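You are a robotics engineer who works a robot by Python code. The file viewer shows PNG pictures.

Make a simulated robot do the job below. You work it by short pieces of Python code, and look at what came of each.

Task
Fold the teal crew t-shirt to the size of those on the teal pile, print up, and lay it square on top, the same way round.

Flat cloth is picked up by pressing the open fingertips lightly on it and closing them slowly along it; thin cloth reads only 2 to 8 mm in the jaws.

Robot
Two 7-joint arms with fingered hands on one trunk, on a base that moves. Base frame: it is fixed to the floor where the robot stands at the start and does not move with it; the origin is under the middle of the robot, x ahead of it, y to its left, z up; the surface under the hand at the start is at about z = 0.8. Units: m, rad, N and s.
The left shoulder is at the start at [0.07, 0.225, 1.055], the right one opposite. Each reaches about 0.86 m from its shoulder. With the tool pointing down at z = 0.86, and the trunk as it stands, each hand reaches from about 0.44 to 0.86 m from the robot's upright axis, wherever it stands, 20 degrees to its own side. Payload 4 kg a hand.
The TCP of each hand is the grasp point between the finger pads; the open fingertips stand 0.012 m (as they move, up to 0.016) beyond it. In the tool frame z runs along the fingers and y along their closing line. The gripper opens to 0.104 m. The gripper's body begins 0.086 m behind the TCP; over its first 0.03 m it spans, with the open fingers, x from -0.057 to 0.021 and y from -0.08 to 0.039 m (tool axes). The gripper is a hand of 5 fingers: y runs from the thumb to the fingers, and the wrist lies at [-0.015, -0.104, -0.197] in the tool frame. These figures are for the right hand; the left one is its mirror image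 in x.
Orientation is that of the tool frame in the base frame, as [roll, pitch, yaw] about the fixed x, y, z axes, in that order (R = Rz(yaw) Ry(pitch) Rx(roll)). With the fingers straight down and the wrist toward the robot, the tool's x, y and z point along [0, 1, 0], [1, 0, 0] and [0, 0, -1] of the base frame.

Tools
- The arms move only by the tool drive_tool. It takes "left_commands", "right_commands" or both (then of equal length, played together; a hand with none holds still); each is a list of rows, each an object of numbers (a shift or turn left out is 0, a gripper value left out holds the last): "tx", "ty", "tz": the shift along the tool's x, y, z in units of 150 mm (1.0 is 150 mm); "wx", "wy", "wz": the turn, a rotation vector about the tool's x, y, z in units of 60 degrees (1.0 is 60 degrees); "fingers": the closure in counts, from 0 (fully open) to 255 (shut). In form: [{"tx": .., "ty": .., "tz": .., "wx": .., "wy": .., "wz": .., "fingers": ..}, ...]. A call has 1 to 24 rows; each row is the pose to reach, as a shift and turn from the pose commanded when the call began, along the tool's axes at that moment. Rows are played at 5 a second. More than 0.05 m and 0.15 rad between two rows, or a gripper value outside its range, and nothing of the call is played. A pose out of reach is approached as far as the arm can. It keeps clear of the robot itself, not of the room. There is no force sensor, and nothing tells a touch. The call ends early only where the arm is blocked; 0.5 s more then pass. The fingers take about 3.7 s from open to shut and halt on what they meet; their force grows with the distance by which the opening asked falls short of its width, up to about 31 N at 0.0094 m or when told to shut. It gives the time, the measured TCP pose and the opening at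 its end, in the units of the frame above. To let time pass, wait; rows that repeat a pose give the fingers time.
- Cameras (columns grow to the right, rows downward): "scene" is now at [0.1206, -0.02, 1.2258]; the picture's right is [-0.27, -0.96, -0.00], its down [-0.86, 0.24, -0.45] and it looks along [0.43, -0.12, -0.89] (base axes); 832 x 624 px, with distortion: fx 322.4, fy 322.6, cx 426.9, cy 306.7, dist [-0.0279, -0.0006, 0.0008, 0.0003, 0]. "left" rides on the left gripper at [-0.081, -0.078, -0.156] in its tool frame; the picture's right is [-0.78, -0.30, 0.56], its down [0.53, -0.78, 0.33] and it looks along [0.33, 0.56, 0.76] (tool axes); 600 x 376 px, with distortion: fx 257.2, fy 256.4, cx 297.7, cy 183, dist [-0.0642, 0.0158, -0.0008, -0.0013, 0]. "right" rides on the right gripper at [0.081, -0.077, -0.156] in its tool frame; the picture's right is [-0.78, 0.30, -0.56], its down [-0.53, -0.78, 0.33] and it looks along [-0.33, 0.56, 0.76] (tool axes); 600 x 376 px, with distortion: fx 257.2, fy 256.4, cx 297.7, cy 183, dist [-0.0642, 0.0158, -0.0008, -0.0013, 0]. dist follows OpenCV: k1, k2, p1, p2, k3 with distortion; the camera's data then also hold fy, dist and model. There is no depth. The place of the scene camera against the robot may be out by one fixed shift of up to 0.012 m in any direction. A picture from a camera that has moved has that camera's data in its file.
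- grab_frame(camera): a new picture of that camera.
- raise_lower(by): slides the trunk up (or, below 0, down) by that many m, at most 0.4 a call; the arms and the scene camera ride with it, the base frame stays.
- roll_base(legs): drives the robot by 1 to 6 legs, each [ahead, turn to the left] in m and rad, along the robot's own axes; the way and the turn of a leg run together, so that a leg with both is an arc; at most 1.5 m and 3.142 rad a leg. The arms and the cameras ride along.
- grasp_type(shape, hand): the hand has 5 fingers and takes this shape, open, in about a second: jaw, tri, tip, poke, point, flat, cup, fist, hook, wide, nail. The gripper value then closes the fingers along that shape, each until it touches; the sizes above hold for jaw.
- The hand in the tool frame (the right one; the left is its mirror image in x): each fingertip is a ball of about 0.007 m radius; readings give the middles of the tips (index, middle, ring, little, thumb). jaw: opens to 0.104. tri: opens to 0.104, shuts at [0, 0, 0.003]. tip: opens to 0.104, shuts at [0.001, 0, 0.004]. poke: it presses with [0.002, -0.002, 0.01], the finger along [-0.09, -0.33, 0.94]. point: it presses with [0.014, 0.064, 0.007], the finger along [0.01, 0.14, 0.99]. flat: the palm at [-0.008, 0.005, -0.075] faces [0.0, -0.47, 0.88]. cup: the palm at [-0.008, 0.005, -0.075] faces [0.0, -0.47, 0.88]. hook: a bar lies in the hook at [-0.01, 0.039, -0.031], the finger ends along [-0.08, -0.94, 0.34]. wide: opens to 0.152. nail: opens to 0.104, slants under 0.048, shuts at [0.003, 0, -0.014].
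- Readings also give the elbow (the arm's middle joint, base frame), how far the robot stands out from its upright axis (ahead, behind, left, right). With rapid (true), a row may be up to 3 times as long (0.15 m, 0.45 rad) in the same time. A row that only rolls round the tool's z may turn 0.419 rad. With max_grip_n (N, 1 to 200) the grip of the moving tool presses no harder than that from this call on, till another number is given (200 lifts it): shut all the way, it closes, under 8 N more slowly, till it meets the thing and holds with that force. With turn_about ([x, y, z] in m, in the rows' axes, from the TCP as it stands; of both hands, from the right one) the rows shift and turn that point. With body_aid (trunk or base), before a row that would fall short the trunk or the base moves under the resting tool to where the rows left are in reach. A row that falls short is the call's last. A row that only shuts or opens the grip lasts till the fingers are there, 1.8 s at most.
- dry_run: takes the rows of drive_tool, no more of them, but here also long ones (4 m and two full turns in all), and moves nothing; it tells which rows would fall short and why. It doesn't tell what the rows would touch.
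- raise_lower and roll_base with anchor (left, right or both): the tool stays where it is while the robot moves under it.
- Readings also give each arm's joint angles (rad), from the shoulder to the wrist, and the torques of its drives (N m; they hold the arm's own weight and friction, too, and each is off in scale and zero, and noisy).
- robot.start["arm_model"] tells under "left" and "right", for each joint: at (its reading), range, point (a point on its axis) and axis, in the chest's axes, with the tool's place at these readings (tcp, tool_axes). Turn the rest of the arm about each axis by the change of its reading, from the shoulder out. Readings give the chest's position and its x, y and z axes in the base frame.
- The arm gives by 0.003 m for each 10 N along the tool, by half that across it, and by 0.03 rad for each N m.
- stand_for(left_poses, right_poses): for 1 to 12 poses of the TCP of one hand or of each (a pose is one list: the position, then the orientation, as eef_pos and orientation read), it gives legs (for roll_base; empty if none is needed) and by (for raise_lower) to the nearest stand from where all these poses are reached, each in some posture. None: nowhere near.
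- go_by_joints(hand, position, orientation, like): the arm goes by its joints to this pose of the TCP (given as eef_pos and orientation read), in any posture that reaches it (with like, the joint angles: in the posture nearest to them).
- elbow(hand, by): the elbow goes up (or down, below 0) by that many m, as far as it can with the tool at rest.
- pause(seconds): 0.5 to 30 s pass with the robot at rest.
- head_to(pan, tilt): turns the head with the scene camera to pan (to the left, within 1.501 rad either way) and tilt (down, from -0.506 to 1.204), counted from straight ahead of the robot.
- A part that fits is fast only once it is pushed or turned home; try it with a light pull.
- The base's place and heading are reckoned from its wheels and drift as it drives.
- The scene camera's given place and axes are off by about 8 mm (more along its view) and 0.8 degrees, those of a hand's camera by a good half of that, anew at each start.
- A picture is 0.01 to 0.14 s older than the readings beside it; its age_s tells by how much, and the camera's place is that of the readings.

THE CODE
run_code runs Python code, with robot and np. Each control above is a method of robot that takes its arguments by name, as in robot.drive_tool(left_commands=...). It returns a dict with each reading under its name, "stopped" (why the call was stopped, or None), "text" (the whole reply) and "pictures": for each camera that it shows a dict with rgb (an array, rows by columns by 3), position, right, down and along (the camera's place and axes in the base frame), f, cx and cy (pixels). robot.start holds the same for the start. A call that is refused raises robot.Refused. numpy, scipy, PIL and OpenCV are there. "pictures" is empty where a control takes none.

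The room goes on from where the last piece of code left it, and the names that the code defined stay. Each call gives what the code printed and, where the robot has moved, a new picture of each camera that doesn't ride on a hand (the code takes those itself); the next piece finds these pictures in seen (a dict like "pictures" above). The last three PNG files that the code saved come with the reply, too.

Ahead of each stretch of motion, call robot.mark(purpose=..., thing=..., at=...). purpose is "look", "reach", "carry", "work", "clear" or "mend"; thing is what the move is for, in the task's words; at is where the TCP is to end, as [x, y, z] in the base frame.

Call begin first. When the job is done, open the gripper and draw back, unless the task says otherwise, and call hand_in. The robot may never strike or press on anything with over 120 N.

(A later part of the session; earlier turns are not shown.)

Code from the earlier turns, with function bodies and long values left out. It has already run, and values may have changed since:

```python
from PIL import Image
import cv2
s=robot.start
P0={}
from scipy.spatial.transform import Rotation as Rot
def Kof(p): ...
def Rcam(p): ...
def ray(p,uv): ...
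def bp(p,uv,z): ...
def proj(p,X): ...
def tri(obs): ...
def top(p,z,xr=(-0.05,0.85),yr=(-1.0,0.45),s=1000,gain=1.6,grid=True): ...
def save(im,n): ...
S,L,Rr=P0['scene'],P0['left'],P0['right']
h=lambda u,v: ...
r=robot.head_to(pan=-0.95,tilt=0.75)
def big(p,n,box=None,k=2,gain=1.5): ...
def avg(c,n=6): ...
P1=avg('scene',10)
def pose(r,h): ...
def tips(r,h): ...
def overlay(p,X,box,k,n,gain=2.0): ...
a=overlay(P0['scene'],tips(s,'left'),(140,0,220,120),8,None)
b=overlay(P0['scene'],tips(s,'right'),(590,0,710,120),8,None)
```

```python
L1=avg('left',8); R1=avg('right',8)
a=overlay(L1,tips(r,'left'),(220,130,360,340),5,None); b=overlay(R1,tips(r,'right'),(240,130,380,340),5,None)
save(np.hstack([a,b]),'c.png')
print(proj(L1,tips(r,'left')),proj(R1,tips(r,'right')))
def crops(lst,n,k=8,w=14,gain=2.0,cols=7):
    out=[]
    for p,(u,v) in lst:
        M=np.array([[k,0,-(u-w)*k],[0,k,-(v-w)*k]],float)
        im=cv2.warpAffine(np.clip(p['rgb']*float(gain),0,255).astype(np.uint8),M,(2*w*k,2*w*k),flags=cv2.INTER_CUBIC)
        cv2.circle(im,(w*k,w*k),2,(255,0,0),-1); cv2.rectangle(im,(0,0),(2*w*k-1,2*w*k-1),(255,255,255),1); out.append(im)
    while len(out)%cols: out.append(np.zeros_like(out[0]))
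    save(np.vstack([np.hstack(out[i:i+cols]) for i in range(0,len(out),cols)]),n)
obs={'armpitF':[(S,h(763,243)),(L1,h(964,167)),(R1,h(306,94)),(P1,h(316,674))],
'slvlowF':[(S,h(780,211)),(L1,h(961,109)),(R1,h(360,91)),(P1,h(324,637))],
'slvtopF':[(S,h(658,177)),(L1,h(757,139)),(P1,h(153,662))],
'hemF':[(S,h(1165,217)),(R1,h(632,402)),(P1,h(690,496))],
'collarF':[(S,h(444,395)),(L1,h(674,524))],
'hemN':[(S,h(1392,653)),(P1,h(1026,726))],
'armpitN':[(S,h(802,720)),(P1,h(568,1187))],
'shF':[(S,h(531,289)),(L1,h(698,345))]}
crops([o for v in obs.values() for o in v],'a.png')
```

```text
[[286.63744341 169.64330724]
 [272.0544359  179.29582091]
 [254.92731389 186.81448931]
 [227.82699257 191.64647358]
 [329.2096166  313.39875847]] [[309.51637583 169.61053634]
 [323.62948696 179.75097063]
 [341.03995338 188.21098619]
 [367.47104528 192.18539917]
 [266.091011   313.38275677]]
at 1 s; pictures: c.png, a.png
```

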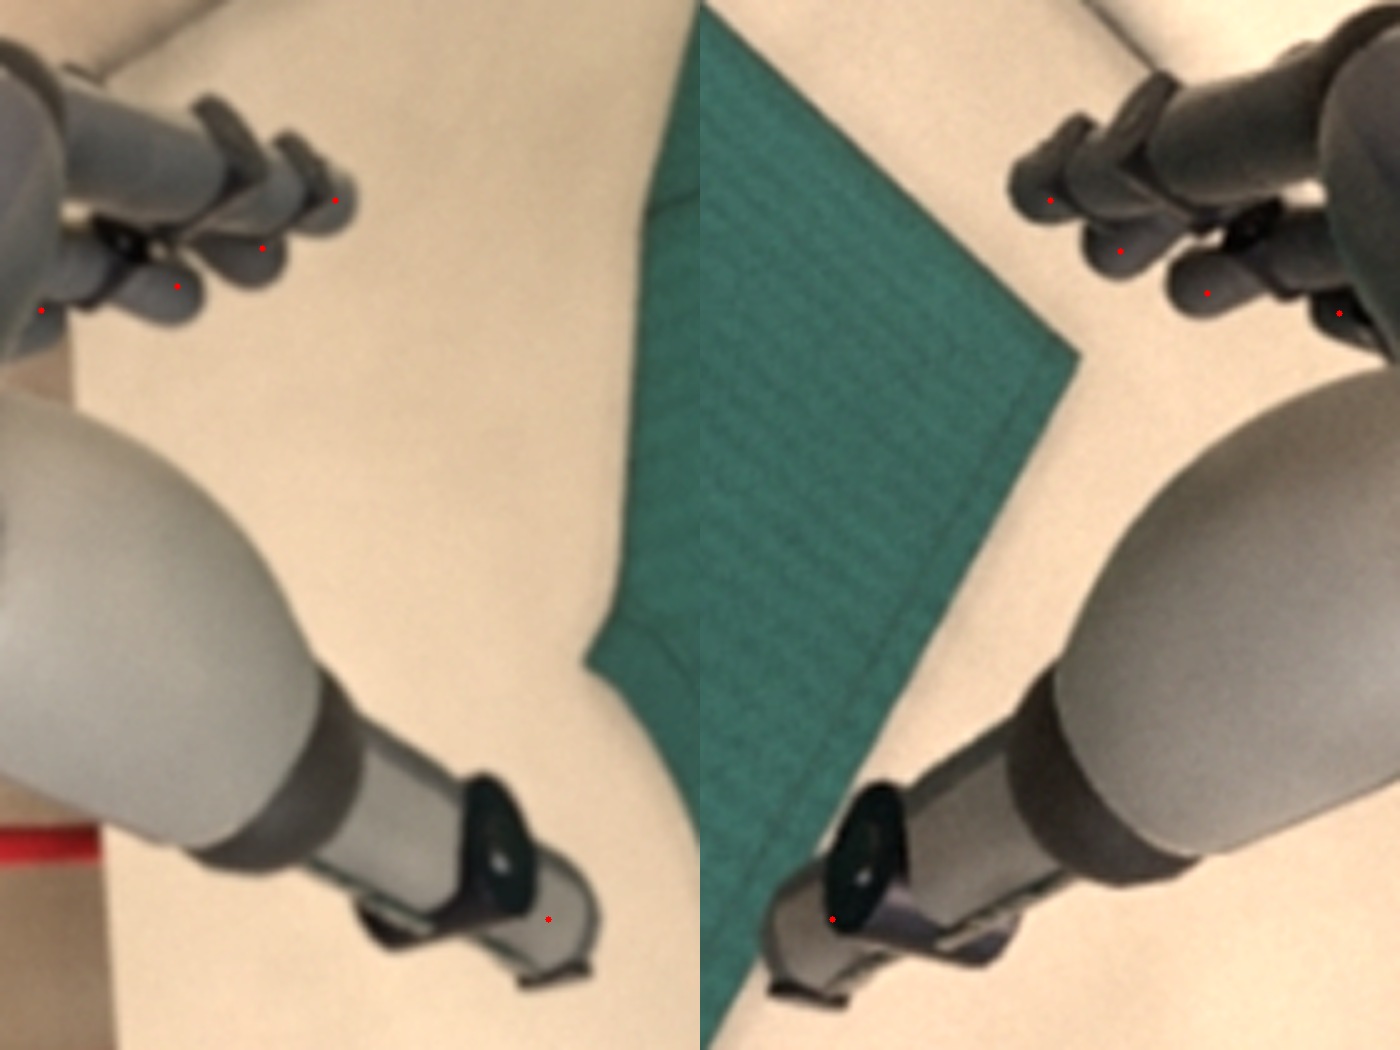

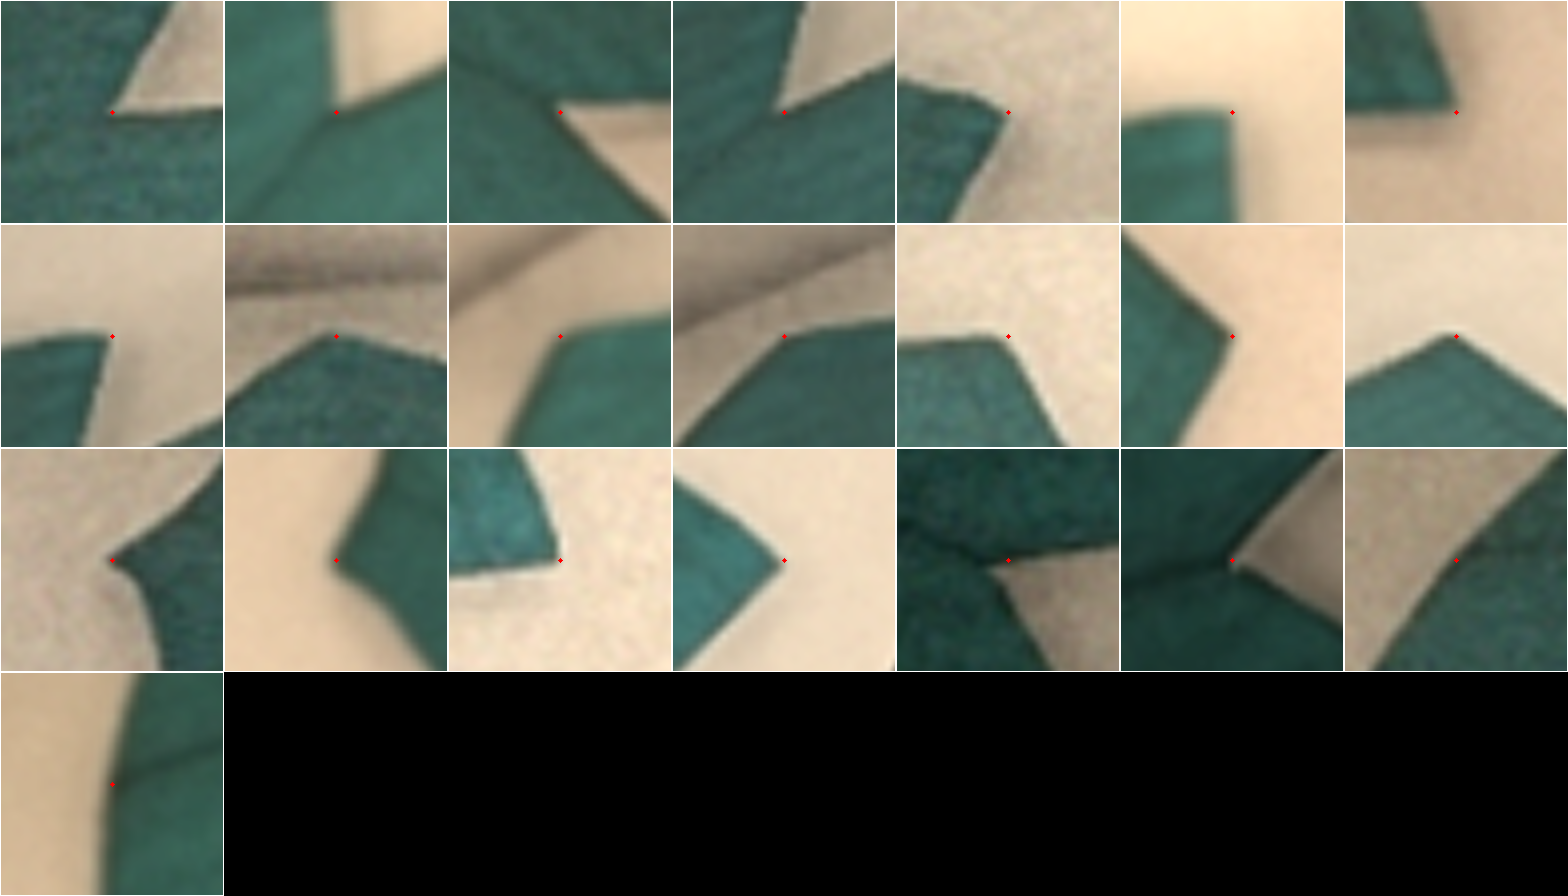

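```python
from scipy.optimize import least_squares
for p,c in [(S,'scene'),(P1,'scene'),(L1,'left'),(R1,'right')]: p['cam']=c
def adj(name,i,du,dv):
    p,(u,v)=obs[name][i]; obs[name][i]=(p,(u+du,v+dv))
adj('armpitF',0,-0.5,0.3); adj('armpitF',1,0,0.5); adj('armpitF',2,-1,-1); adj('armpitF',3,-1,0.3)
adj('hemF',0,-0.7,-0.5); adj('hemF',2,-0.5,-0.7); adj('armpitN',0,-2.3,0.7); adj('armpitN',1,-0.3,0.7); adj('collarF',0,-.7,0); adj('collarF',1,-.5,0)
tR=tips(r,'right'); tL=tips(r,'left')
known=[(P1,tR[0],(306.6,189.8)),(P1,tR[1],(316.0,186.7)),(P1,tR[2],(323.6,180.5)),(P1,tR[3],(329.8,165.0)),(P1,tR[4],(368.5,208.0)),
(S,tL[0],(190.9,45.9)),(S,tL[1],(177.6,49.3)),(S,tL[4],(177.0,98.3)),(S,tR[0],(604.8,6.0)),(S,tR[1],(616.0,5.8)),(S,tR[4],(672.6,55.8))]
f5=lambda x0,u,v:(x0+u/5-.5,130+v/5-.5)
known+=[(L1,tL[0],f5(220,323,202)),(L1,tL[1],f5(220,253,255)),(L1,tL[2],f5(220,172,293)),(L1,tL[4],f5(220,552,922)),
(R1,tR[0],f5(240,343,188)),(R1,tR[1],f5(240,416,245)),(R1,tR[2],f5(240,500,285)),(R1,tR[4],f5(240,112,925))]
def corr(p,c):
    q=dict(p); R=Rcam(p); k=p['cam']
    v={'scene':c[0:6],'left':c[6:12],'right':c[12:18]}[k]
    R2=R@Rot.from_rotvec(v[3:]).as_matrix()
    q['position']=p['position']+R@v[:3]+((Rot.from_euler('z',p.get('hd',0)).apply(c[18:21])) if k=='scene' else 0)
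    q['right'],q['down'],q['along']=R2.T; return q
sig=np.r_[[.005,.005,.008],[.01]*3,[.003,.003,.004],[.006]*3,[.003,.003,.004],[.006]*3,[.006]*3]
names=list(obs)
def res(x):
    c=x[:21]; z=x[21]; pts=x[22:].reshape(-1,3); e=[c/sig]
    for p,X,uv in known: e.append((proj(corr(p,c),X)[0]-uv)/1.2)
    for n,X in zip(names,pts):
        e.append([(X[2]-z)/0.0015])
        for p,uv in obs[n]: e.append((proj(corr(p,c),X)[0]-uv)/0.7)
    return np.concatenate(e)
x0=np.r_[np.zeros(21),0.81,np.concatenate([bp(obs[n][0][0],obs[n][0][1],0.81)[0] for n in names])]
sol=least_squares(res,x0,x_scale=0.01); np.set_printoptions(precision=4,suppress=True,linewidth=150)
CAL=sol.x[:21]; print(CAL, sol.x[21], sol.cost); cov=np.linalg.inv(sol.jac.T@sol.jac); print('sd z',cov[21,21]**.5)
for n,X in zip(names,sol.x[22:].reshape(-1,3)): print(n,X)
print(sol.fun)
```

```text
[ 0.0049  0.0046  0.004  -0.009  -0.0006  0.009  -0.0002 -0.0001 -0.001   0.003   0.0061  0.0081  0.0005  0.0013  0.0038 -0.0004  0.0069 -0.001
  0.001  -0.0061 -0.007 ] 0.8018715032441888 18.720970581291667
sd z 0.002028111313646717
armpitF [ 0.7434 -0.1126  0.8012]
slvlowF [ 0.7863 -0.1416  0.8027]
slvtopF [ 0.8939 -0.0251  0.8014]
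hemF [ 0.6685 -0.5242  0.8027]
collarF [0.6223 0.2004 0.8016]
hemN [ 0.1791 -0.4387  0.8019]
armpitN [ 0.2483 -0.0267  0.802 ]
shF [0.7433 0.1177 0.8014]
[ 0.9725  0.9191  0.4978 -0.898  -0.0561  0.9049 -0.0659 -0.0238 -0.238   0.4925  1.0219  1.3448  0.1694  0.4443  0.9494 -0.0659  1.1533 -0.1602
  0.161  -1.0147 -1.1721  1.0721  0.696   0.3677  0.4847  0.5937  0.004   0.053   0.5719 -0.6143  0.5973 -0.5495 -0.094  -0.5191 -0.4139  0.402
 -0.8526  0.8745  0.0101  1.0412 -0.2773 -0.8119 -0.7353  0.9436  0.6105  0.555  -0.1196 -0.1344 -0.0957 -0.8626 -0.4797 -0.6209  0.515  -0.8335
 -0.3309 -0.108   0.1945  0.572  -0.1413 -0.4758  0.1479 -0.2145  0.2207 -0.3514 -0.2551  0.1126 -0.412   0.2302  0.5621  0.1737  0.9547 -0.1515
  0.0993  0.4189 -0.303  -0.013  -0.1964 -0.305  -1.6302 -0.1994  0.8    -0.7865  0.353   0.4623  0.5506 -0.6165  0.5903  0.9673  0.1353 -0.0113
  0.3872 -0.1871  0.891  -0.4549 -0.7385  0.6084  0.0277 -0.1223 -0.1039  0.2149  0.0034  0.1159 -0.3606  0.8009 -0.1554 -0.5595 -0.2885  0.4086
 -0.6652 -0.1913  0.5613]
at 1 s; pictures: none, as the robot has not moved
```

```python
ZT=0.800
Sc=corr(S,CAL); P1c=corr(P1,CAL)
pix={'hemF':(1164,216),'hemN':(1392,653),'armF':(762,244),'armN':(798,721),'slvlowF':(780,211),'slvtopF':(658,177),'shF':(531,289),'colF':(443,395),'colN':(408,542),'shN':(457,699),'slvtopN':(612,965),'slvlowN':(835,788),'neckmid':(457,468)}
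W={k:bp(Sc,h(*v),0.802)[0] for k,v in pix.items()}
for k,v in W.items(): print(k,v)
ax=(W['colF']+W['colN'])/2-(W['hemF']+W['hemN'])/2; print('len',np.linalg.norm(ax),'ang',np.degrees(np.arctan2(ax[1],ax[0])))
print('hem w',np.linalg.norm(W['hemF']-W['hemN']),'chest',np.linalg.norm(W['armF']-W['armN']))
# table edges
for n,pp,uv in [('near',Sc,h(50,1037)),('near',Sc,h(590,989)),('far',Sc,h(400,187)),('far',Sc,h(1600,123)),('left',Sc,h(240,363)),('left',Sc,h(80,720)),('corner',P1c,(430+335/8,150+97/8)),('right',P1c,(430+1500/8,150+478/8))]:
    print(n,bp(pp,uv,0.8)[0])
f8=lambda u,v:(430+u/8-.5,150+v/8-.5)
for z in (0.803,):
    for n,uv in [('botFL',(155,428)),('botNL',(860,755)),('colL',(1112,748)),('colR',(1318,588))]: print(n,z,bp(P1c,f8(*uv),z)[0])
for z in (0.83,0.84,0.85):
    for n,uv in [('topFL',(152,375)),('topFR',(580,160)),('topNR',(1308,385)),('topNL',(920,682)),('colL',(1135,675)),('colR',(1322,512))]: print(n,z,bp(P1c,f8(*uv),z)[0])
save(top(Sc,0.802,xr=(0,1.0),yr=(-1.0,0.45)),'top0.png')
save(top(P1c,0.84,xr=(0.1,0.7),yr=(-1.3,-0.7),s=1800),'top1.png')
```

```text
hemF [ 0.6704 -0.5271  0.802 ]
hemN [ 0.1789 -0.4387  0.802 ]
armF [ 0.7411 -0.112   0.802 ]
armN [ 0.2491 -0.0277  0.802 ]
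slvlowF [ 0.7899 -0.142   0.802 ]
slvtopF [ 0.8915 -0.0274  0.802 ]
shF [0.7412 0.1181 0.802 ]
colF [0.6212 0.2009 0.802 ]
colN [0.47   0.2267 0.802 ]
shN [0.3283 0.1911 0.802 ]
slvtopN [0.1398 0.1086 0.802 ]
slvlowN [ 0.2004 -0.0395  0.802 ]
neckmid [0.5333 0.1891 0.802 ]
len 0.7071400061001235 ang 80.14859040323647
hem w 0.49931874312311464 chest 0.49913683316005053
near [0.1863 0.431  0.8   ]
near [0.1312 0.1228 0.8   ]
far [0.9712 0.2541 0.8   ]
far [ 0.7177 -1.1872  0.8   ]
left [0.7267 0.3906 0.8   ]
left [0.3883 0.4547 0.8   ]
corner [ 0.7019 -1.224   0.8   ]
right [ 0.1569 -1.1317  0.8   ]
botFL 0.803 [ 0.5845 -0.8752  0.803 ]
botNL 0.803 [ 0.2823 -0.8106  0.803 ]
colL 0.803 [ 0.2188 -0.8604  0.803 ]
colR 0.803 [ 0.1922 -1.0031  0.803 ]
topFL 0.83 [ 0.5791 -0.8628  0.83  ]
topFR 0.83 [ 0.5426 -1.1445  0.83  ]
topNR 0.83 [ 0.2294 -1.0996  0.83  ]
topNL 0.83 [ 0.2717 -0.8162  0.83  ]
colL 0.83 [ 0.219  -0.8585  0.83  ]
colR 0.83 [ 0.1994 -1.0014  0.83  ]
topFL 0.84 [ 0.5676 -0.8441  0.84  ]
topFR 0.84 [ 0.532 -1.119  0.84 ]
topNR 0.84 [ 0.2264 -1.0752  0.84  ]
topNL 0.84 [ 0.2676 -0.7986  0.84  ]
colL 0.84 [ 0.2162 -0.8399  0.84  ]
colR 0.84 [ 0.1971 -0.9793  0.84  ]
topFL 0.85 [ 0.5562 -0.8253  0.85  ]
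topFR 0.85 [ 0.5214 -1.0934  0.85  ]
topNR 0.85 [ 0.2234 -1.0508  0.85  ]
topNL 0.85 [ 0.2636 -0.781   0.85  ]
colL 0.85 [ 0.2134 -0.8213  0.85  ]
colR 0.85 [ 0.1949 -0.9572  0.85  ]
at 1 s; pictures: top0.png, top1.png
```

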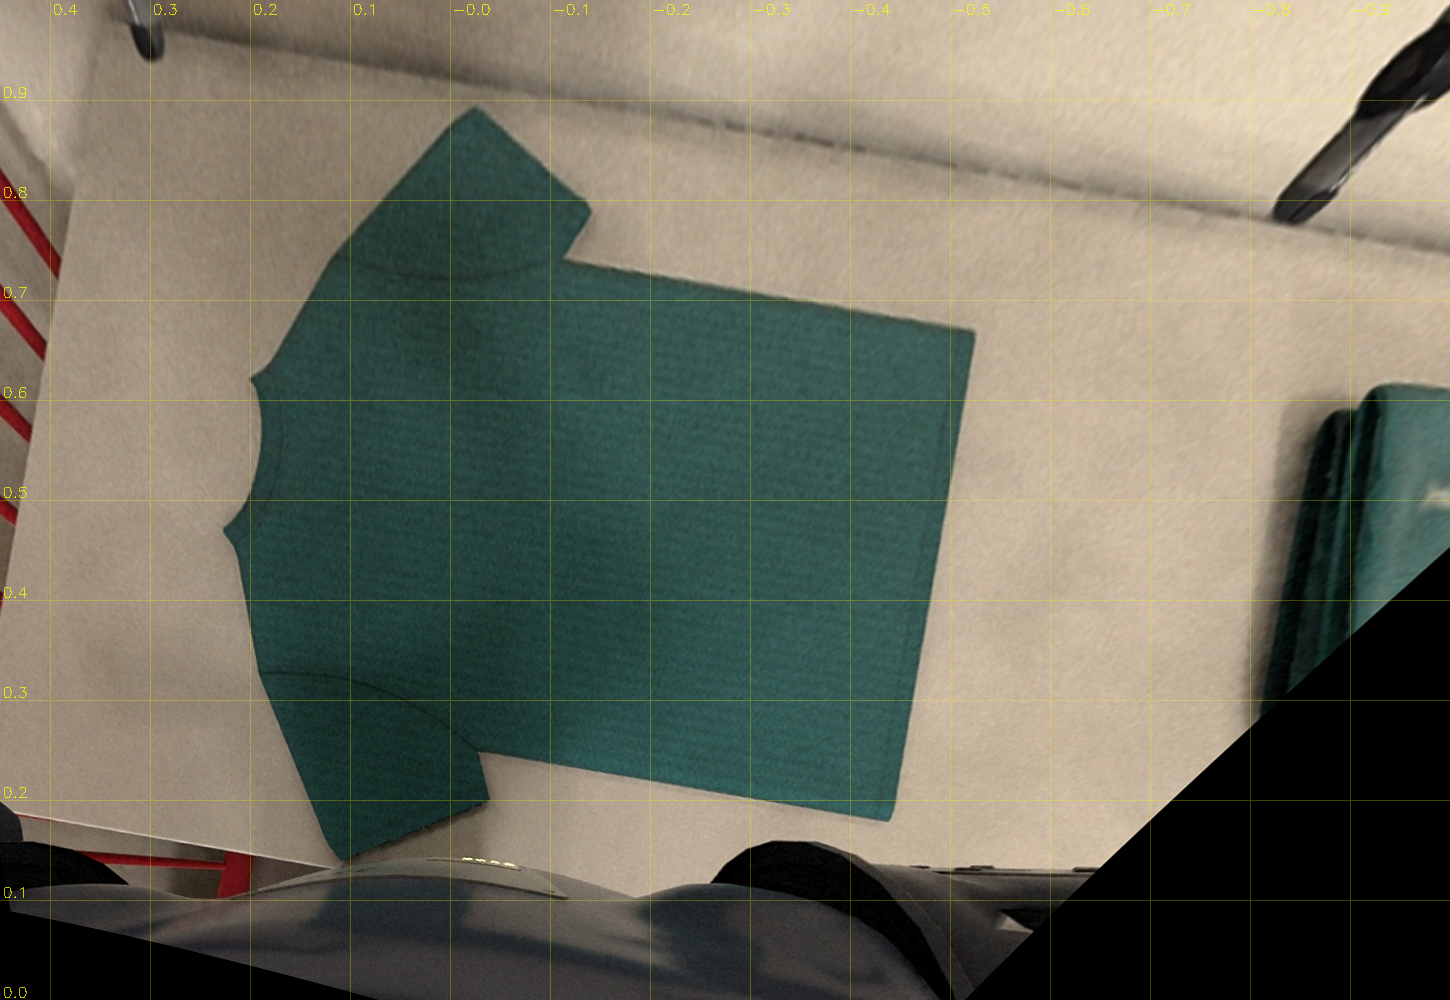

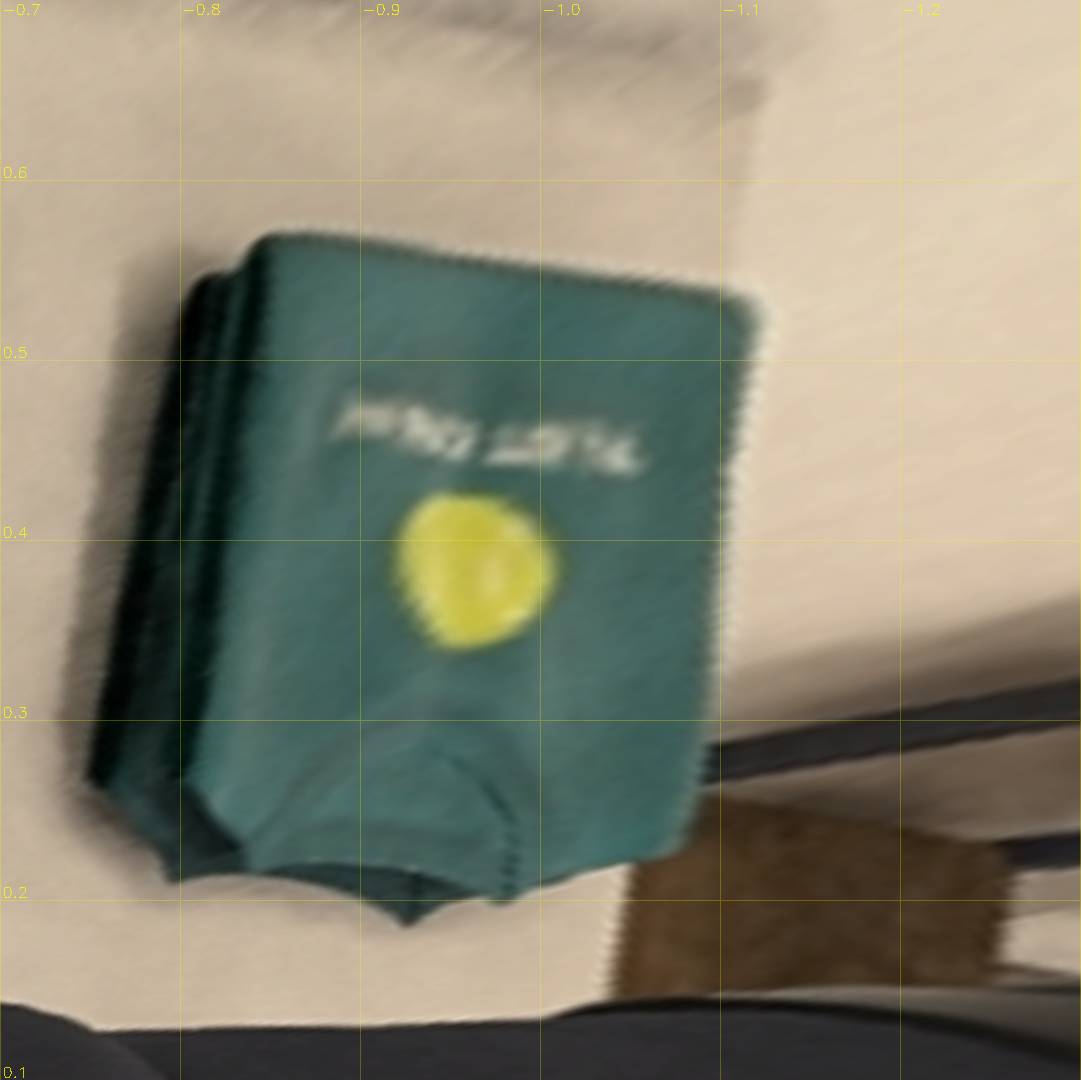

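```python
TH=np.radians(-9.87)
RT=Rot.from_euler('z',TH).as_matrix()
def T2B(p): return np.array(p,float)@RT.T
def B2T(p): return np.array(p,float)@RT
WT={k:B2T(v) for k,v in W.items()}
for k,v in WT.items(): print(k,v)
R0=np.array([[0,1,0],[1,0,0],[0,0,-1.]]).T
def ori(yaw=0,tilt=0,roll=0):
    # yaw against the table normal; tilt>0: fingers point ahead; degrees
    return Rot.from_euler('z',TH+np.radians(yaw)).as_matrix()@Rot.from_euler('y',-np.radians(tilt)).as_matrix()@Rot.from_euler('x',np.radians(roll)).as_matrix()@R0
AM=robot.start['arm_model']
def fk(hd,q,full=False):
    m=AM[hd]; R=np.eye(3); t=np.zeros(3); pts=[]; axs=[]
    for i in range(7):
        a=np.array(m['axis'][i]); a=a/np.linalg.norm(a); p=np.array(m['point'][i])
        pts.append(R@p+t); axs.append(R@a)
        Ri=Rot.from_rotvec(a*(q[i]-m['at'][i])).as_matrix()
        t=t+R@(p-Ri@p); R=R@Ri
    P=R@np.array(m['tcp'])+t; A=R@np.array(m['tool_axes']).T
    return (P,A,np.array(pts),np.array(axs)) if full else (P,A)
def ik(hd,P,A,q0,chest,hdg,it=60):
    Rc=Rot.from_euler('z',hdg).as_matrix(); Pc=Rc.T@(np.array(P)-chest); Ac=Rc.T@A
    rg=np.array(AM[hd]['range']); q=np.clip(np.array(q0,float),rg[:,0]+.02,rg[:,1]-.02)
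    for _ in range(it):
        p,a,pts,axs=fk(hd,q,True)
        e=np.r_[Pc-p,0.3*Rot.from_matrix(Ac@a.T).as_rotvec()]
        if np.linalg.norm(e)<2e-4: break
        J=np.vstack([np.cross(axs,p-pts).T,0.3*axs.T])
        free=np.ones(7)
        for _2 in range(2):
            Jf=J*free; dq=Jf.T@np.linalg.solve(Jf@Jf.T+2e-4*np.eye(6),e)
            free=free*~(((q<=rg[:,0]+.021)&(dq<0))|((q>=rg[:,1]-.021)&(dq>0)))
        dq*=min(1,0.3/max(1e-9,np.abs(dq).max())); q=np.clip(q+dq,rg[:,0]+.02,rg[:,1]-.02)
    return q,np.linalg.norm(e),pts@Rc.T+chest
last=r
for hdg in (0,-0.17,-0.35):
  for hd,pl in (('left',[((0.83,0.12,0.815),0,0),((0.65,0.12,0.93),0,10),((0.49,0.12,0.825),0,25),((0.43,0.12,0.84),0,20)]),('right',[((0.725,-0.38,0.815),0,0),((0.64,-0.38,0.87),0,15),((0.59,-0.38,0.825),0,35),((0.52,-0.38,0.83),0,35)])):
    q=last[hd+'_joint angles']
    for P,yw,tl in pl:
        q,e,pts=ik(hd,T2B(P),ori(yw,tl),q,np.array([0,0,1.055]),hdg); print(hdg,hd,P,round(e,4),q.round(2),'elbow',B2T(pts[3]).round(2))
print(robot.stand_for(left_poses=[list(T2B((0.83,0.12,0.815)))+list(Rot.from_matrix(ori()).as_euler('xyz')),list(T2B((0.49,0.12,0.825)))+list(Rot.from_matrix(ori(0,25)).as_euler('xyz'))],right_poses=[list(T2B((0.725,-0.38,0.815)))+list(Rot.from_matrix(ori()).as_euler('xyz')),list(T2B((0.55,-0.38,0.825)))+list(Rot.from_matrix(ori(0,35)).as_euler('xyz'))]))
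```

```text
hemF [ 0.7508 -0.4044  0.802 ]
hemN [ 0.2515 -0.4015  0.802 ]
armF [0.7493 0.0167 0.802 ]
armN [0.2502 0.0155 0.802 ]
slvlowF [ 0.8025 -0.0046  0.802 ]
slvtopF [0.883  0.1258 0.802 ]
shF [0.71   0.2435 0.802 ]
colF [0.5776 0.3044 0.802 ]
colN [0.4242 0.3039 0.802 ]
shN [0.2907 0.2445 0.802 ]
slvtopN [0.1192 0.1309 0.802 ]
slvlowN [ 0.2042 -0.0045  0.802 ]
neckmid [0.493  0.2777 0.802 ]
0 left (0.83, 0.12, 0.815) 0.0632 [ 1.46 -0.3  -0.93  0.05  0.7  -0.83  0.25] elbow [0.36 0.21 1.  ]
0 left (0.65, 0.12, 0.93) 0.1204 [ 1.71 -0.35 -0.87  0.05  0.74 -1.17  0.25] elbow [0.35 0.16 1.11]
0 left (0.49, 0.12, 0.825) 0.2975 [ 1.51 -0.38 -1.57  0.05  1.3  -1.03  0.33] elbow [0.35 0.15 1.04]
0 left (0.43, 0.12, 0.84) 0.3312 [ 1.58 -0.38 -1.57  0.05  1.41 -1.27  0.27] elbow [0.35 0.15 1.06]
0 right (0.725, -0.38, 0.815) 0.0 [-1.08  2.22  0.53  1.22  1.88 -0.49  0.36] elbow [ 0.34 -0.43  1.14]
0 right (0.64, -0.38, 0.87) 0.0001 [-0.41  1.9   0.09  1.82  0.94 -0.48  1.1 ] elbow [ 0.22 -0.51  1.15]
0 right (0.59, -0.38, 0.825) 0.0 [-0.61  1.18  0.41  2.07  0.16 -0.55  1.11] elbow [ 0.11 -0.52  0.95]
0 right (0.52, -0.38, 0.83) 0.0 [-0.92  1.    0.71  2.26  0.2  -0.53  1.  ] elbow [ 0.03 -0.51  0.94]
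-0.17 left (0.83, 0.12, 0.815) 0.0248 [ 1.48 -0.12 -0.86  0.05  0.69 -0.87  0.22] elbow [0.4  0.21 1.01]
-0.17 left (0.65, 0.12, 0.93) 0.1524 [ 1.72 -0.18 -0.84  0.05  0.69 -1.25  0.23] elbow [0.39 0.15 1.12]
-0.17 left (0.49, 0.12, 0.825) 0.3238 [ 1.49 -0.38 -1.57  0.05  0.98 -1.19  0.66] elbow [0.37 0.08 1.03]
-0.17 left (0.43, 0.12, 0.84) 0.3561 [ 1.57 -0.38 -1.57  0.05  1.15 -1.39  0.53] elbow [0.37 0.08 1.05]
-0.17 right (0.725, -0.38, 0.815) 0.0129 [-1.13  2.55  0.43  1.12  2.26 -0.39  0.18] elbow [ 0.33 -0.4   1.16]
-0.17 right (0.64, -0.38, 0.87) 0.0052 [-0.71  2.55 -0.01  1.7   2.84  0.17 -0.3 ] elbow [ 0.26 -0.41  1.25]
-0.17 right (0.59, -0.38, 0.825) 0.0 [-0.82  2.3  -0.01  1.98  2.62  0.84 -0.4 ] elbow [ 0.24 -0.47  1.19]
-0.17 right (0.52, -0.38, 0.83) 0.0 [-0.62  2.2  -0.23  2.2   2.54  0.92 -0.48] elbow [ 0.2  -0.49  1.2 ]
-0.35 left (0.83, 0.12, 0.815) 0.0 [ 1.27  0.24 -0.66  0.6   0.49 -1.13  0.35] elbow [0.43 0.22 0.97]
-0.35 left (0.65, 0.12, 0.93) 0.0 [ 0.98  0.59 -0.58  1.86  0.48 -1.73  0.75] elbow [0.38 0.34 0.91]
-0.35 left (0.49, 0.12, 0.825) 0.0057 [ 0.38  0.77 -0.72  2.49 -0.1  -1.64  1.09] elbow [0.25 0.41 0.83]
-0.35 left (0.43, 0.12, 0.84) 0.054 [ 0.32  0.44 -0.58  2.49 -0.18 -1.88  0.77] elbow [0.24 0.32 0.77]
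-0.35 right (0.725, -0.38, 0.815) 0.0811 [-1.13  2.55  0.67  1.29  1.81 -0.4   0.49] elbow [ 0.25 -0.45  1.16]
-0.35 right (0.64, -0.38, 0.87) 0.0 [-1.    2.49  0.57  1.54  1.05 -0.29  1.26] elbow [ 0.23 -0.46  1.19]
-0.35 right (0.59, -0.38, 0.825) 0.0 [-1.13  2.28  0.52  1.85 -0.37 -0.67  2.39] elbow [ 0.19 -0.51  1.13]
-0.35 right (0.52, -0.38, 0.83) 0.0 [-1.    2.1   0.4   2.09 -0.41 -0.74  2.29] elbow [ 0.13 -0.54  1.13]
{'stopped': None, 'text': 'legs: [[0.0, -1.107], [0.1677, 0.0], [0.0, 0.845]]\nby: 0.1', 'legs': [[0.0, -1.107], [0.1677, 0.0], [0.0, 0.845]], 'by': 0.1, 'pictures': {}}
at 1 s; pictures: scene
```

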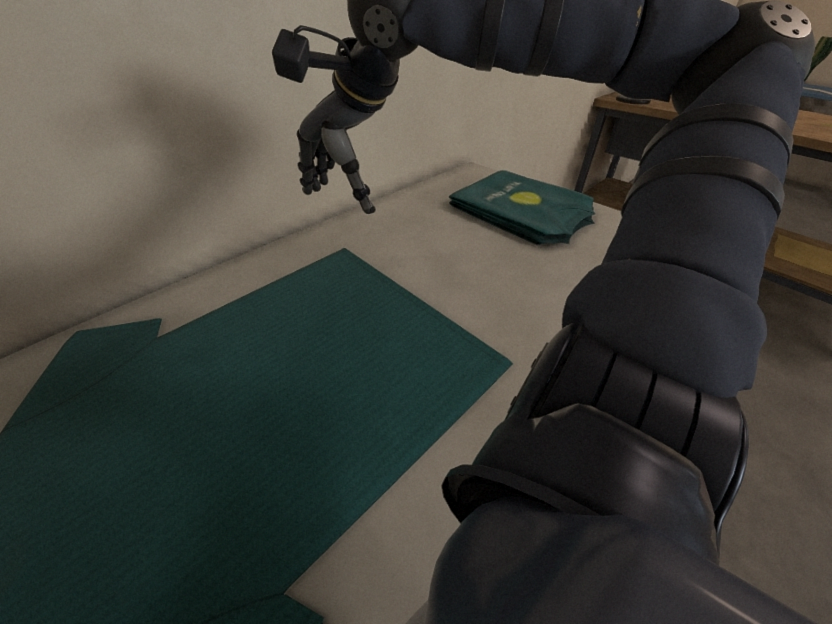

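```python
CMD={hd:pose(r,hd) for hd in ('left','right')}
def rows_of(hd,path,base=None):
    P0_,A0=base or CMD[hd]; out=[]
    for it in path:
        P,A=it[0],it[1]
        t=A0.T@(np.array(P)-P0_)/0.15; w=Rot.from_matrix(A0.T@A).as_rotvec()/np.radians(60)
        d=dict(zip(('tx','ty','tz','wx','wy','wz'),[round(float(x),5) for x in np.r_[t,w]]))
        if len(it)>2 and it[2] is not None: d['fingers']=float(np.clip(round(it[2],1),0,255))
        out.append(d)
    return out
def virt(path,dh,dz,dxy=(0,0)):
    c=np.r_[last['chest position'][:2],0]; Rz=Rot.from_euler('z',-dh).as_matrix()
    return [(c+Rz@(np.array(it[0])-c-np.r_[dxy,0])-[0,0,dz],Rz@it[1]) for it in path]
def TP(P,yw=0,tl=0,rl=0,g=None): return (T2B(P),ori(yw,tl,rl),g)
pl=[TP((0.83,0.12,0.87)),TP((0.83,0.12,0.815)),TP((0.65,0.12,0.93),0,10),TP((0.49,0.12,0.825),0,25),TP((0.43,0.12,0.84),0,20)]
pr=[TP((0.725,-0.38,0.87)),TP((0.725,-0.38,0.815)),TP((0.64,-0.38,0.87),0,15),TP((0.59,-0.38,0.825),0,35),TP((0.52,-0.38,0.83),0,35)]
for dh,dz in ((-0.35,0.0),(-0.35,0.07),(-0.3,0.05)):
    d=robot.dry_run(left_commands=rows_of('left',virt(pl,dh,dz)),right_commands=rows_of('right',virt(pr,dh,dz)))
    print(dh,dz,d['text'],'\n')
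print(d.keys())
```

```text
-0.35 0.0 left hand would fall short: row 5 (row 5: joint 4 at its end (1 is at the shoulder); short by 0.063 m and 0.087 rad; the last pose is in reach with the trunk moved by 0.1 m; with body_aid the robot looks for a place from which the rows are in reach)
right hand would fall short: row 1, 2, 3 (row 1: joint 1, 2 at its end (1 is at the shoulder); short by 0.065 m and 0.017 rad; another posture of the arm reaches the last pose; with body_aid the robot looks for a place from which the rows are in reach)
left fingertips at the last pose, as now bent (base frame): [[0.458, 0.198, 0.857], [0.456, 0.215, 0.856], [0.452, 0.232, 0.86], [0.441, 0.245, 0.877], [0.348, 0.184, 0.818]]
right fingertips at the last pose, as now bent (base frame): [[0.626, -0.267, 0.861], [0.63, -0.284, 0.861], [0.631, -0.301, 0.864], [0.622, -0.318, 0.878], [0.532, -0.29, 0.795]] 

-0.35 0.07 left hand would fall short: row 5 (row 5: joint 4 at its end (1 is at the shoulder); short by 0.021 m and 0.035 rad; the last pose is in reach with the trunk moved by 0.05 m; with body_aid the robot looks for a place from which the rows are in reach)
right hand would fall short: row 1, 2, 3, 4 (row 1: joint 1, 2 at its end (1 is at the shoulder); short by 0.088 m and 0.035 rad; another posture of the arm reaches the last pose; with body_aid the robot looks for a place from which the rows are in reach)
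left fingertips at the last pose, as now bent (base frame): [[0.458, 0.198, 0.787], [0.456, 0.215, 0.786], [0.453, 0.232, 0.79], [0.441, 0.245, 0.807], [0.348, 0.184, 0.748]]
right fingertips at the last pose, as now bent (base frame): [[0.626, -0.267, 0.791], [0.63, -0.284, 0.791], [0.631, -0.301, 0.794], [0.622, -0.318, 0.808], [0.532, -0.29, 0.725]] 

-0.3 0.05 left hand would fall short: row 5 (row 5: joint 4 at its end (1 is at the shoulder); short by 0.024 m and 0.035 rad; the last pose is in reach with the trunk moved by 0.05 m; with body_aid the robot looks for a place from which the rows are in reach)
right hand would fall short: row 1, 2, 3 (row 1: joint 1, 2 at its end (1 is at the shoulder); short by 0.058 m and 0.017 rad; another posture of the arm reaches the last pose; with body_aid the robot looks for a place from which the rows are in reach)
left fingertips at the last pose, as now bent (base frame): [[0.467, 0.175, 0.807], [0.466, 0.192, 0.806], [0.464, 0.209, 0.81], [0.452, 0.222, 0.827], [0.357, 0.167, 0.768]]
right fingertips at the last pose, as now bent (base frame): [[0.612, -0.298, 0.811], [0.615, -0.315, 0.811], [0.615, -0.332, 0.814], [0.605, -0.349, 0.828], [0.517, -0.316, 0.745]] 

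dict_keys(['stopped', 'text', 'left hand would fall short', 'right hand would fall short', 'left fingertips at the last pose, as now bent (base frame)', 'right fingertips at the last pose, as now bent (base frame)', 'pictures'])
at 1 s; pictures: scene
```

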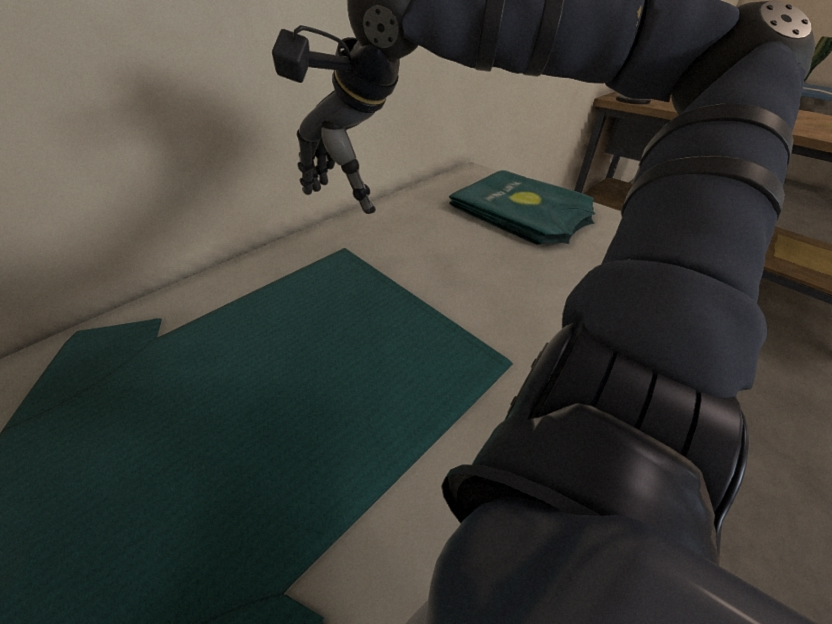

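```python
def ik2(hd,P,A,q0,chest,hdg,ez=None,wq=0.02):
    Rc=Rot.from_euler('z',hdg).as_matrix(); Pc=Rc.T@(np.array(P)-chest); Ac=Rc.T@A
    rg=np.array(AM[hd]['range']); q0=np.clip(np.array(q0,float),rg[:,0]+.04,rg[:,1]-.04)
    def f(q):
        p,a,pts,_=fk(hd,q,True)
        e=[(Pc-p)*30,Rot.from_matrix(Ac@a.T).as_rotvec()*10,wq*(q-q0)]
        if ez is not None: e.append([(pts[3][2]+chest[2]-ez)*1.0])
        return np.concatenate(e)
    so=least_squares(f,q0,bounds=(rg[:,0]+.03,rg[:,1]-.03),max_nfev=60)
    p,a,pts,_=fk(hd,so.x,True)
    return so.x,np.linalg.norm(p-Pc)+0.3*np.linalg.norm(Rot.from_matrix(Ac@a.T).as_rotvec()),pts@Rc.T+chest
ch=np.array([0,0,1.055+0.06]); hdg=-0.35
for ez in (1.0,1.08):
  for hd,pp in (('left',pl),('right',pr)):
    q=[1.2,0.6,-0.9,1.0,0.3,-1.1,0.4] if hd=='left' else [1.2,0.6,0.9,1.0,-0.3,-1.1,-0.4]
    for P,A,_ in pp:
        q,e,pts=ik2(hd,P,A,q,ch,hdg,ez); print(ez,hd,B2T(P).round(2),round(e,4),q.round(2),'elbow',B2T(pts[3]).round(2),'wrist',B2T(pts[5]).round(2))
```

```text
1.0 left [0.83 0.12 0.87] 0.0001 [ 1.21  0.13 -0.25  0.6   0.15 -1.16  0.22] elbow [0.42 0.19 1.02] wrist [0.73 0.14 1.07]
1.0 left [0.83 0.12 0.82] 0.0 [ 1.17  0.1  -0.18  0.5   0.09 -1.02  0.2 ] elbow [0.42 0.18 1.  ] wrist [0.73 0.13 1.01]
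1.0 left [0.65 0.12 0.93] 0.0 [ 1.03  0.76 -0.88  1.88  0.56 -1.51  0.97] elbow [0.36 0.38 1.  ] wrist [0.51 0.13 1.11]
1.0 left [0.49 0.12 0.82] 0.0 [ 0.93  1.   -1.55  2.41 -0.14 -1.57  1.67] elbow [0.31 0.44 1.  ] wrist [0.31 0.13 0.96]
1.0 left [0.43 0.12 0.84] 0.0368 [ 0.96  0.93 -1.6   2.48 -0.04 -1.72  1.68] elbow [0.32 0.43 0.99] wrist [0.29 0.12 0.97]
1.0 right [ 0.73 -0.38  0.87] 0.0 [ 1.18 -0.03  0.37  0.7  -0.12 -1.23 -0.4 ] elbow [ 0.34 -0.28  1.01] wrist [ 0.62 -0.39  1.07]
1.0 right [ 0.73 -0.38  0.82] 0.0 [ 1.15 -0.08  0.57  0.62 -0.26 -1.09 -0.49] elbow [ 0.33 -0.27  1.  ] wrist [ 0.62 -0.39  1.01]
1.0 right [ 0.64 -0.38  0.87] 0.0001 [ 0.89 -0.37  0.76  1.51 -0.17 -1.35 -0.85] elbow [ 0.3  -0.17  0.93] wrist [ 0.49 -0.4   1.03]
1.0 right [ 0.59 -0.38  0.82] 0.0002 [ 0.5  -0.37  0.72  1.76  0.41 -1.13 -1.04] elbow [ 0.21 -0.16  0.85] wrist [ 0.39 -0.4   0.93]
1.0 right [ 0.52 -0.38  0.83] 0.0002 [ 0.34 -0.37  0.7   2.    0.5  -1.24 -0.99] elbow [ 0.16 -0.15  0.83] wrist [ 0.32 -0.4   0.93]
1.08 left [0.83 0.12 0.87] 0.0 [ 1.42  0.34 -1.33  0.6   1.03 -0.98  0.51] elbow [0.43 0.24 1.07] wrist [0.73 0.13 1.07]
1.08 left [0.83 0.12 0.82] 0.0 [ 1.46  0.3  -1.77  0.5   1.4  -0.78  0.54] elbow [0.44 0.23 1.07] wrist [0.73 0.13 1.01]
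1.08 left [0.65 0.12 0.93] 0.0 [ 1.4   0.89 -1.38  1.88  0.73 -1.33  1.22] elbow [0.37 0.41 1.08] wrist [0.51 0.13 1.11]
1.08 left [0.49 0.12 0.82] 0.0 [ 1.44  0.91 -2.12  2.41 -0.03 -1.6   1.99] elbow [0.36 0.42 1.08] wrist [0.31 0.13 0.96]
1.08 left [0.43 0.12 0.84] 0.0368 [ 1.45  0.84 -2.12  2.48  0.09 -1.71  2.03] elbow [0.38 0.4  1.08] wrist [0.29 0.12 0.97]
1.08 right [ 0.73 -0.38  0.87] 0.0002 [ 1.37  0.4  -1.19  0.7   1.17 -0.97  0.09] elbow [ 0.31 -0.4   1.06] wrist [ 0.62 -0.4   1.07]
1.08 right [ 0.73 -0.38  0.82] 0.0 [ 1.45  0.38 -1.73  0.62  1.62 -0.72  0.08] elbow [ 0.32 -0.39  1.07] wrist [ 0.62 -0.39  1.01]
1.08 right [ 0.64 -0.38  0.87] 0.0 [ 1.41  0.89 -1.59  1.51  0.88 -0.66  0.79] elbow [ 0.2  -0.51  1.08] wrist [ 0.49 -0.39  1.03]
1.08 right [ 0.59 -0.38  0.82] 0.0 [ 1.39  1.04 -1.93  1.76 -0.37 -0.59  1.98] elbow [ 0.16 -0.54  1.07] wrist [ 0.39 -0.39  0.93]
1.08 right [ 0.52 -0.38  0.83] 0.0 [ 1.36  1.22 -1.94  2.   -0.43 -0.66  1.95] elbow [ 0.1  -0.55  1.08] wrist [ 0.32 -0.39  0.93]
at 1 s; pictures: none, as the robot has not moved
```

```python
qa=np.array(last['right_joint angles'])
qb,e,pts=ik2('right',T2B((0.70,-0.38,0.90)),ori(),[1.37,0.4,-1.19,0.7,1.17,-0.97,0.09],ch,hdg,1.10); print(qb,e,B2T(pts[3]))
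Rc=Rot.from_euler('z',hdg).as_matrix()
for t in np.linspace(0,1,9):
    p,a,pts,_=fk('right',qa+(qb-qa)*t,True); print(round(t,2),B2T(Rc@p+ch),B2T(Rc@a[:,2]),'elbow',B2T(Rc@pts[3]+ch))
```

```text
[ 1.5069  0.5506 -1.4948  0.9351  1.3504 -0.9425  0.2535] 2.547715909765751e-06 [ 0.288  -0.4384  1.0981]
0.0 [ 0.3893 -0.4478  1.1052] [ 0.0002 -0.0021 -1.    ] elbow [-0.0138 -0.525   1.2655]
0.12 [ 0.3962 -0.5181  1.0861] [ 0.0978  0.1414 -0.9851] elbow [-0.0294 -0.5461  1.2061]
0.25 [ 0.4115 -0.5627  1.0408] [ 0.1593  0.2665 -0.9506] elbow [-0.0216 -0.559   1.1458]
0.38 [ 0.4429 -0.5748  0.9827] [ 0.1751  0.3669 -0.9136] elbow [ 0.0085 -0.5629  1.0926]
0.5 [ 0.4894 -0.5556  0.9272] [ 0.1461  0.4302 -0.8908] elbow [ 0.0568 -0.5574  1.0538]
0.62 [ 0.5441 -0.5134  0.8861] [ 0.0855  0.4388 -0.8945] elbow [ 0.1167 -0.542   1.0342]
0.75 [ 0.5994 -0.4616  0.8655] [ 0.0191  0.3744 -0.9271] elbow [ 0.1804 -0.5168  1.0361]
0.88 [ 0.6514 -0.414   0.8688] [-0.0193  0.2264 -0.9738] elbow [ 0.2398 -0.4819  1.0586]
1.0 [ 0.7  -0.38  0.9 ] [-0.  0. -1.] elbow [ 0.288  -0.4384  1.0981]
at 1 s; pictures: none, as the robot has not moved
```

```python
def st(r,full=False):
    global last; last=r
    print('t',r['time'],'stopped',r['stopped'],'base',r['robot x, y, heading'],'chest',r['chest position'])
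    for hd in ('left','right'):
        p,A=pose(r,hd); dp=p-CMD[hd][0]; dr=Rot.from_matrix(A@CMD[hd][1].T).as_rotvec()
        print(' ',hd,'T',B2T(p),'err',(B2T(dp)*1000).round(1),dr.round(3),'w',r[hd+'_gripper_width'],'elbow',B2T(r[hd+'_elbow']).round(2),'q',r[hd+'_joint angles'])
        if full: print('     tips',r[hd+'_fingertips'],'tq',r[hd+'_joint torques'])
def sync(r,hs=('left','right')):
    for hd in hs: CMD[hd]=pose(r,hd)
def eul(A): return [float(x) for x in Rot.from_matrix(A).as_euler('xyz')]
def L3(P): return [round(float(x),4) for x in P]
robot.mark(purpose="reach",thing="far side of the teal t-shirt",at=L3(T2B((0.70,-0.38,0.92))))
r=robot.head_to(pan=0.0,tilt=0.85)
r=robot.raise_lower(by=0.06); sync(r); st(r)
r=robot.roll_base(legs=[[0.0,-0.35]]); sync(r); st(r)
print(r['stands out'])
```

```text
t 4.4 stopped None base [0.0013, -0.002, 0.003] chest [0.0003, -0.0001, 1.1153]
  left T [0.5635 0.2329 1.0729] err [0. 0. 0.] [0. 0. 0.] w 0.1037 elbow [0.32 0.38 1.04] q [1.272, 0.326, -0.606, 1.691, 0.646, -2.011, 0.682]
  right T [ 0.5196 -0.2871  1.1037] err [0. 0. 0.] [0. 0. 0.] w 0.1035 elbow [ 0.17 -0.5   1.26] q [0.066, 2.021, 0.258, 2.004, 1.785, -1.093, 0.564]
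t 6.5 stopped None base [-0.0025, 0.0004, -0.347] chest [0.0003, 0.0002, 1.1152]
  left T [0.6092 0.028  1.0733] err [0. 0. 0.] [0. 0. 0.] w 0.1037 elbow [0.43 0.25 1.04] q [1.274, 0.326, -0.604, 1.691, 0.646, -2.012, 0.682]
  right T [ 0.3913 -0.4465  1.105 ] err [0. 0. 0.] [0. 0. 0.] w 0.1035 elbow [-0.01 -0.53  1.26] q [0.066, 2.023, 0.26, 2.0, 1.789, -1.094, 0.562]
[0.67, 0.27, 0.4, 0.6]
at 6 s; pictures: scene
```

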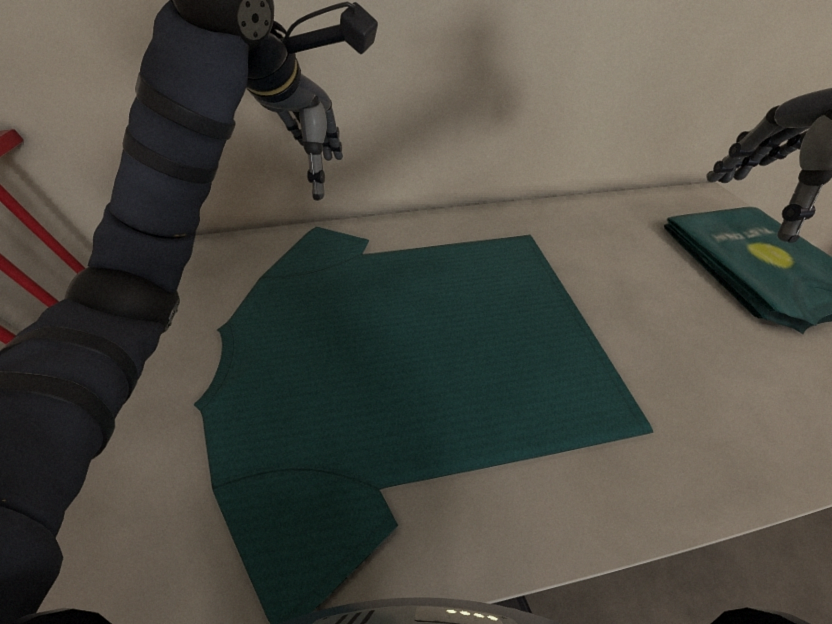

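```python
def snap(c,n=5):
    p=avg(c,n); p['cam']=c; p['hd']=last['robot x, y, heading'][2]; return p
S2=snap('scene',8); L2=snap('left'); R2=snap('right'); r2=last
S2c,L2c,R2c=[corr(p,CAL) for p in (S2,L2,R2)]
allW=np.array(list(W.values()))
overlay(S2c,np.vstack([allW,tips(r2,'left'),tips(r2,'right')]),(0,0,832,624),2,'a.png',1.6)
overlay(L2c,allW,(0,0,600,376),2,'b.png',1.6)
overlay(R2c,allW,(0,0,600,376),2,'c.png',1.6)
```

```text
at 6 s; pictures: a.png, b.png, c.png
```

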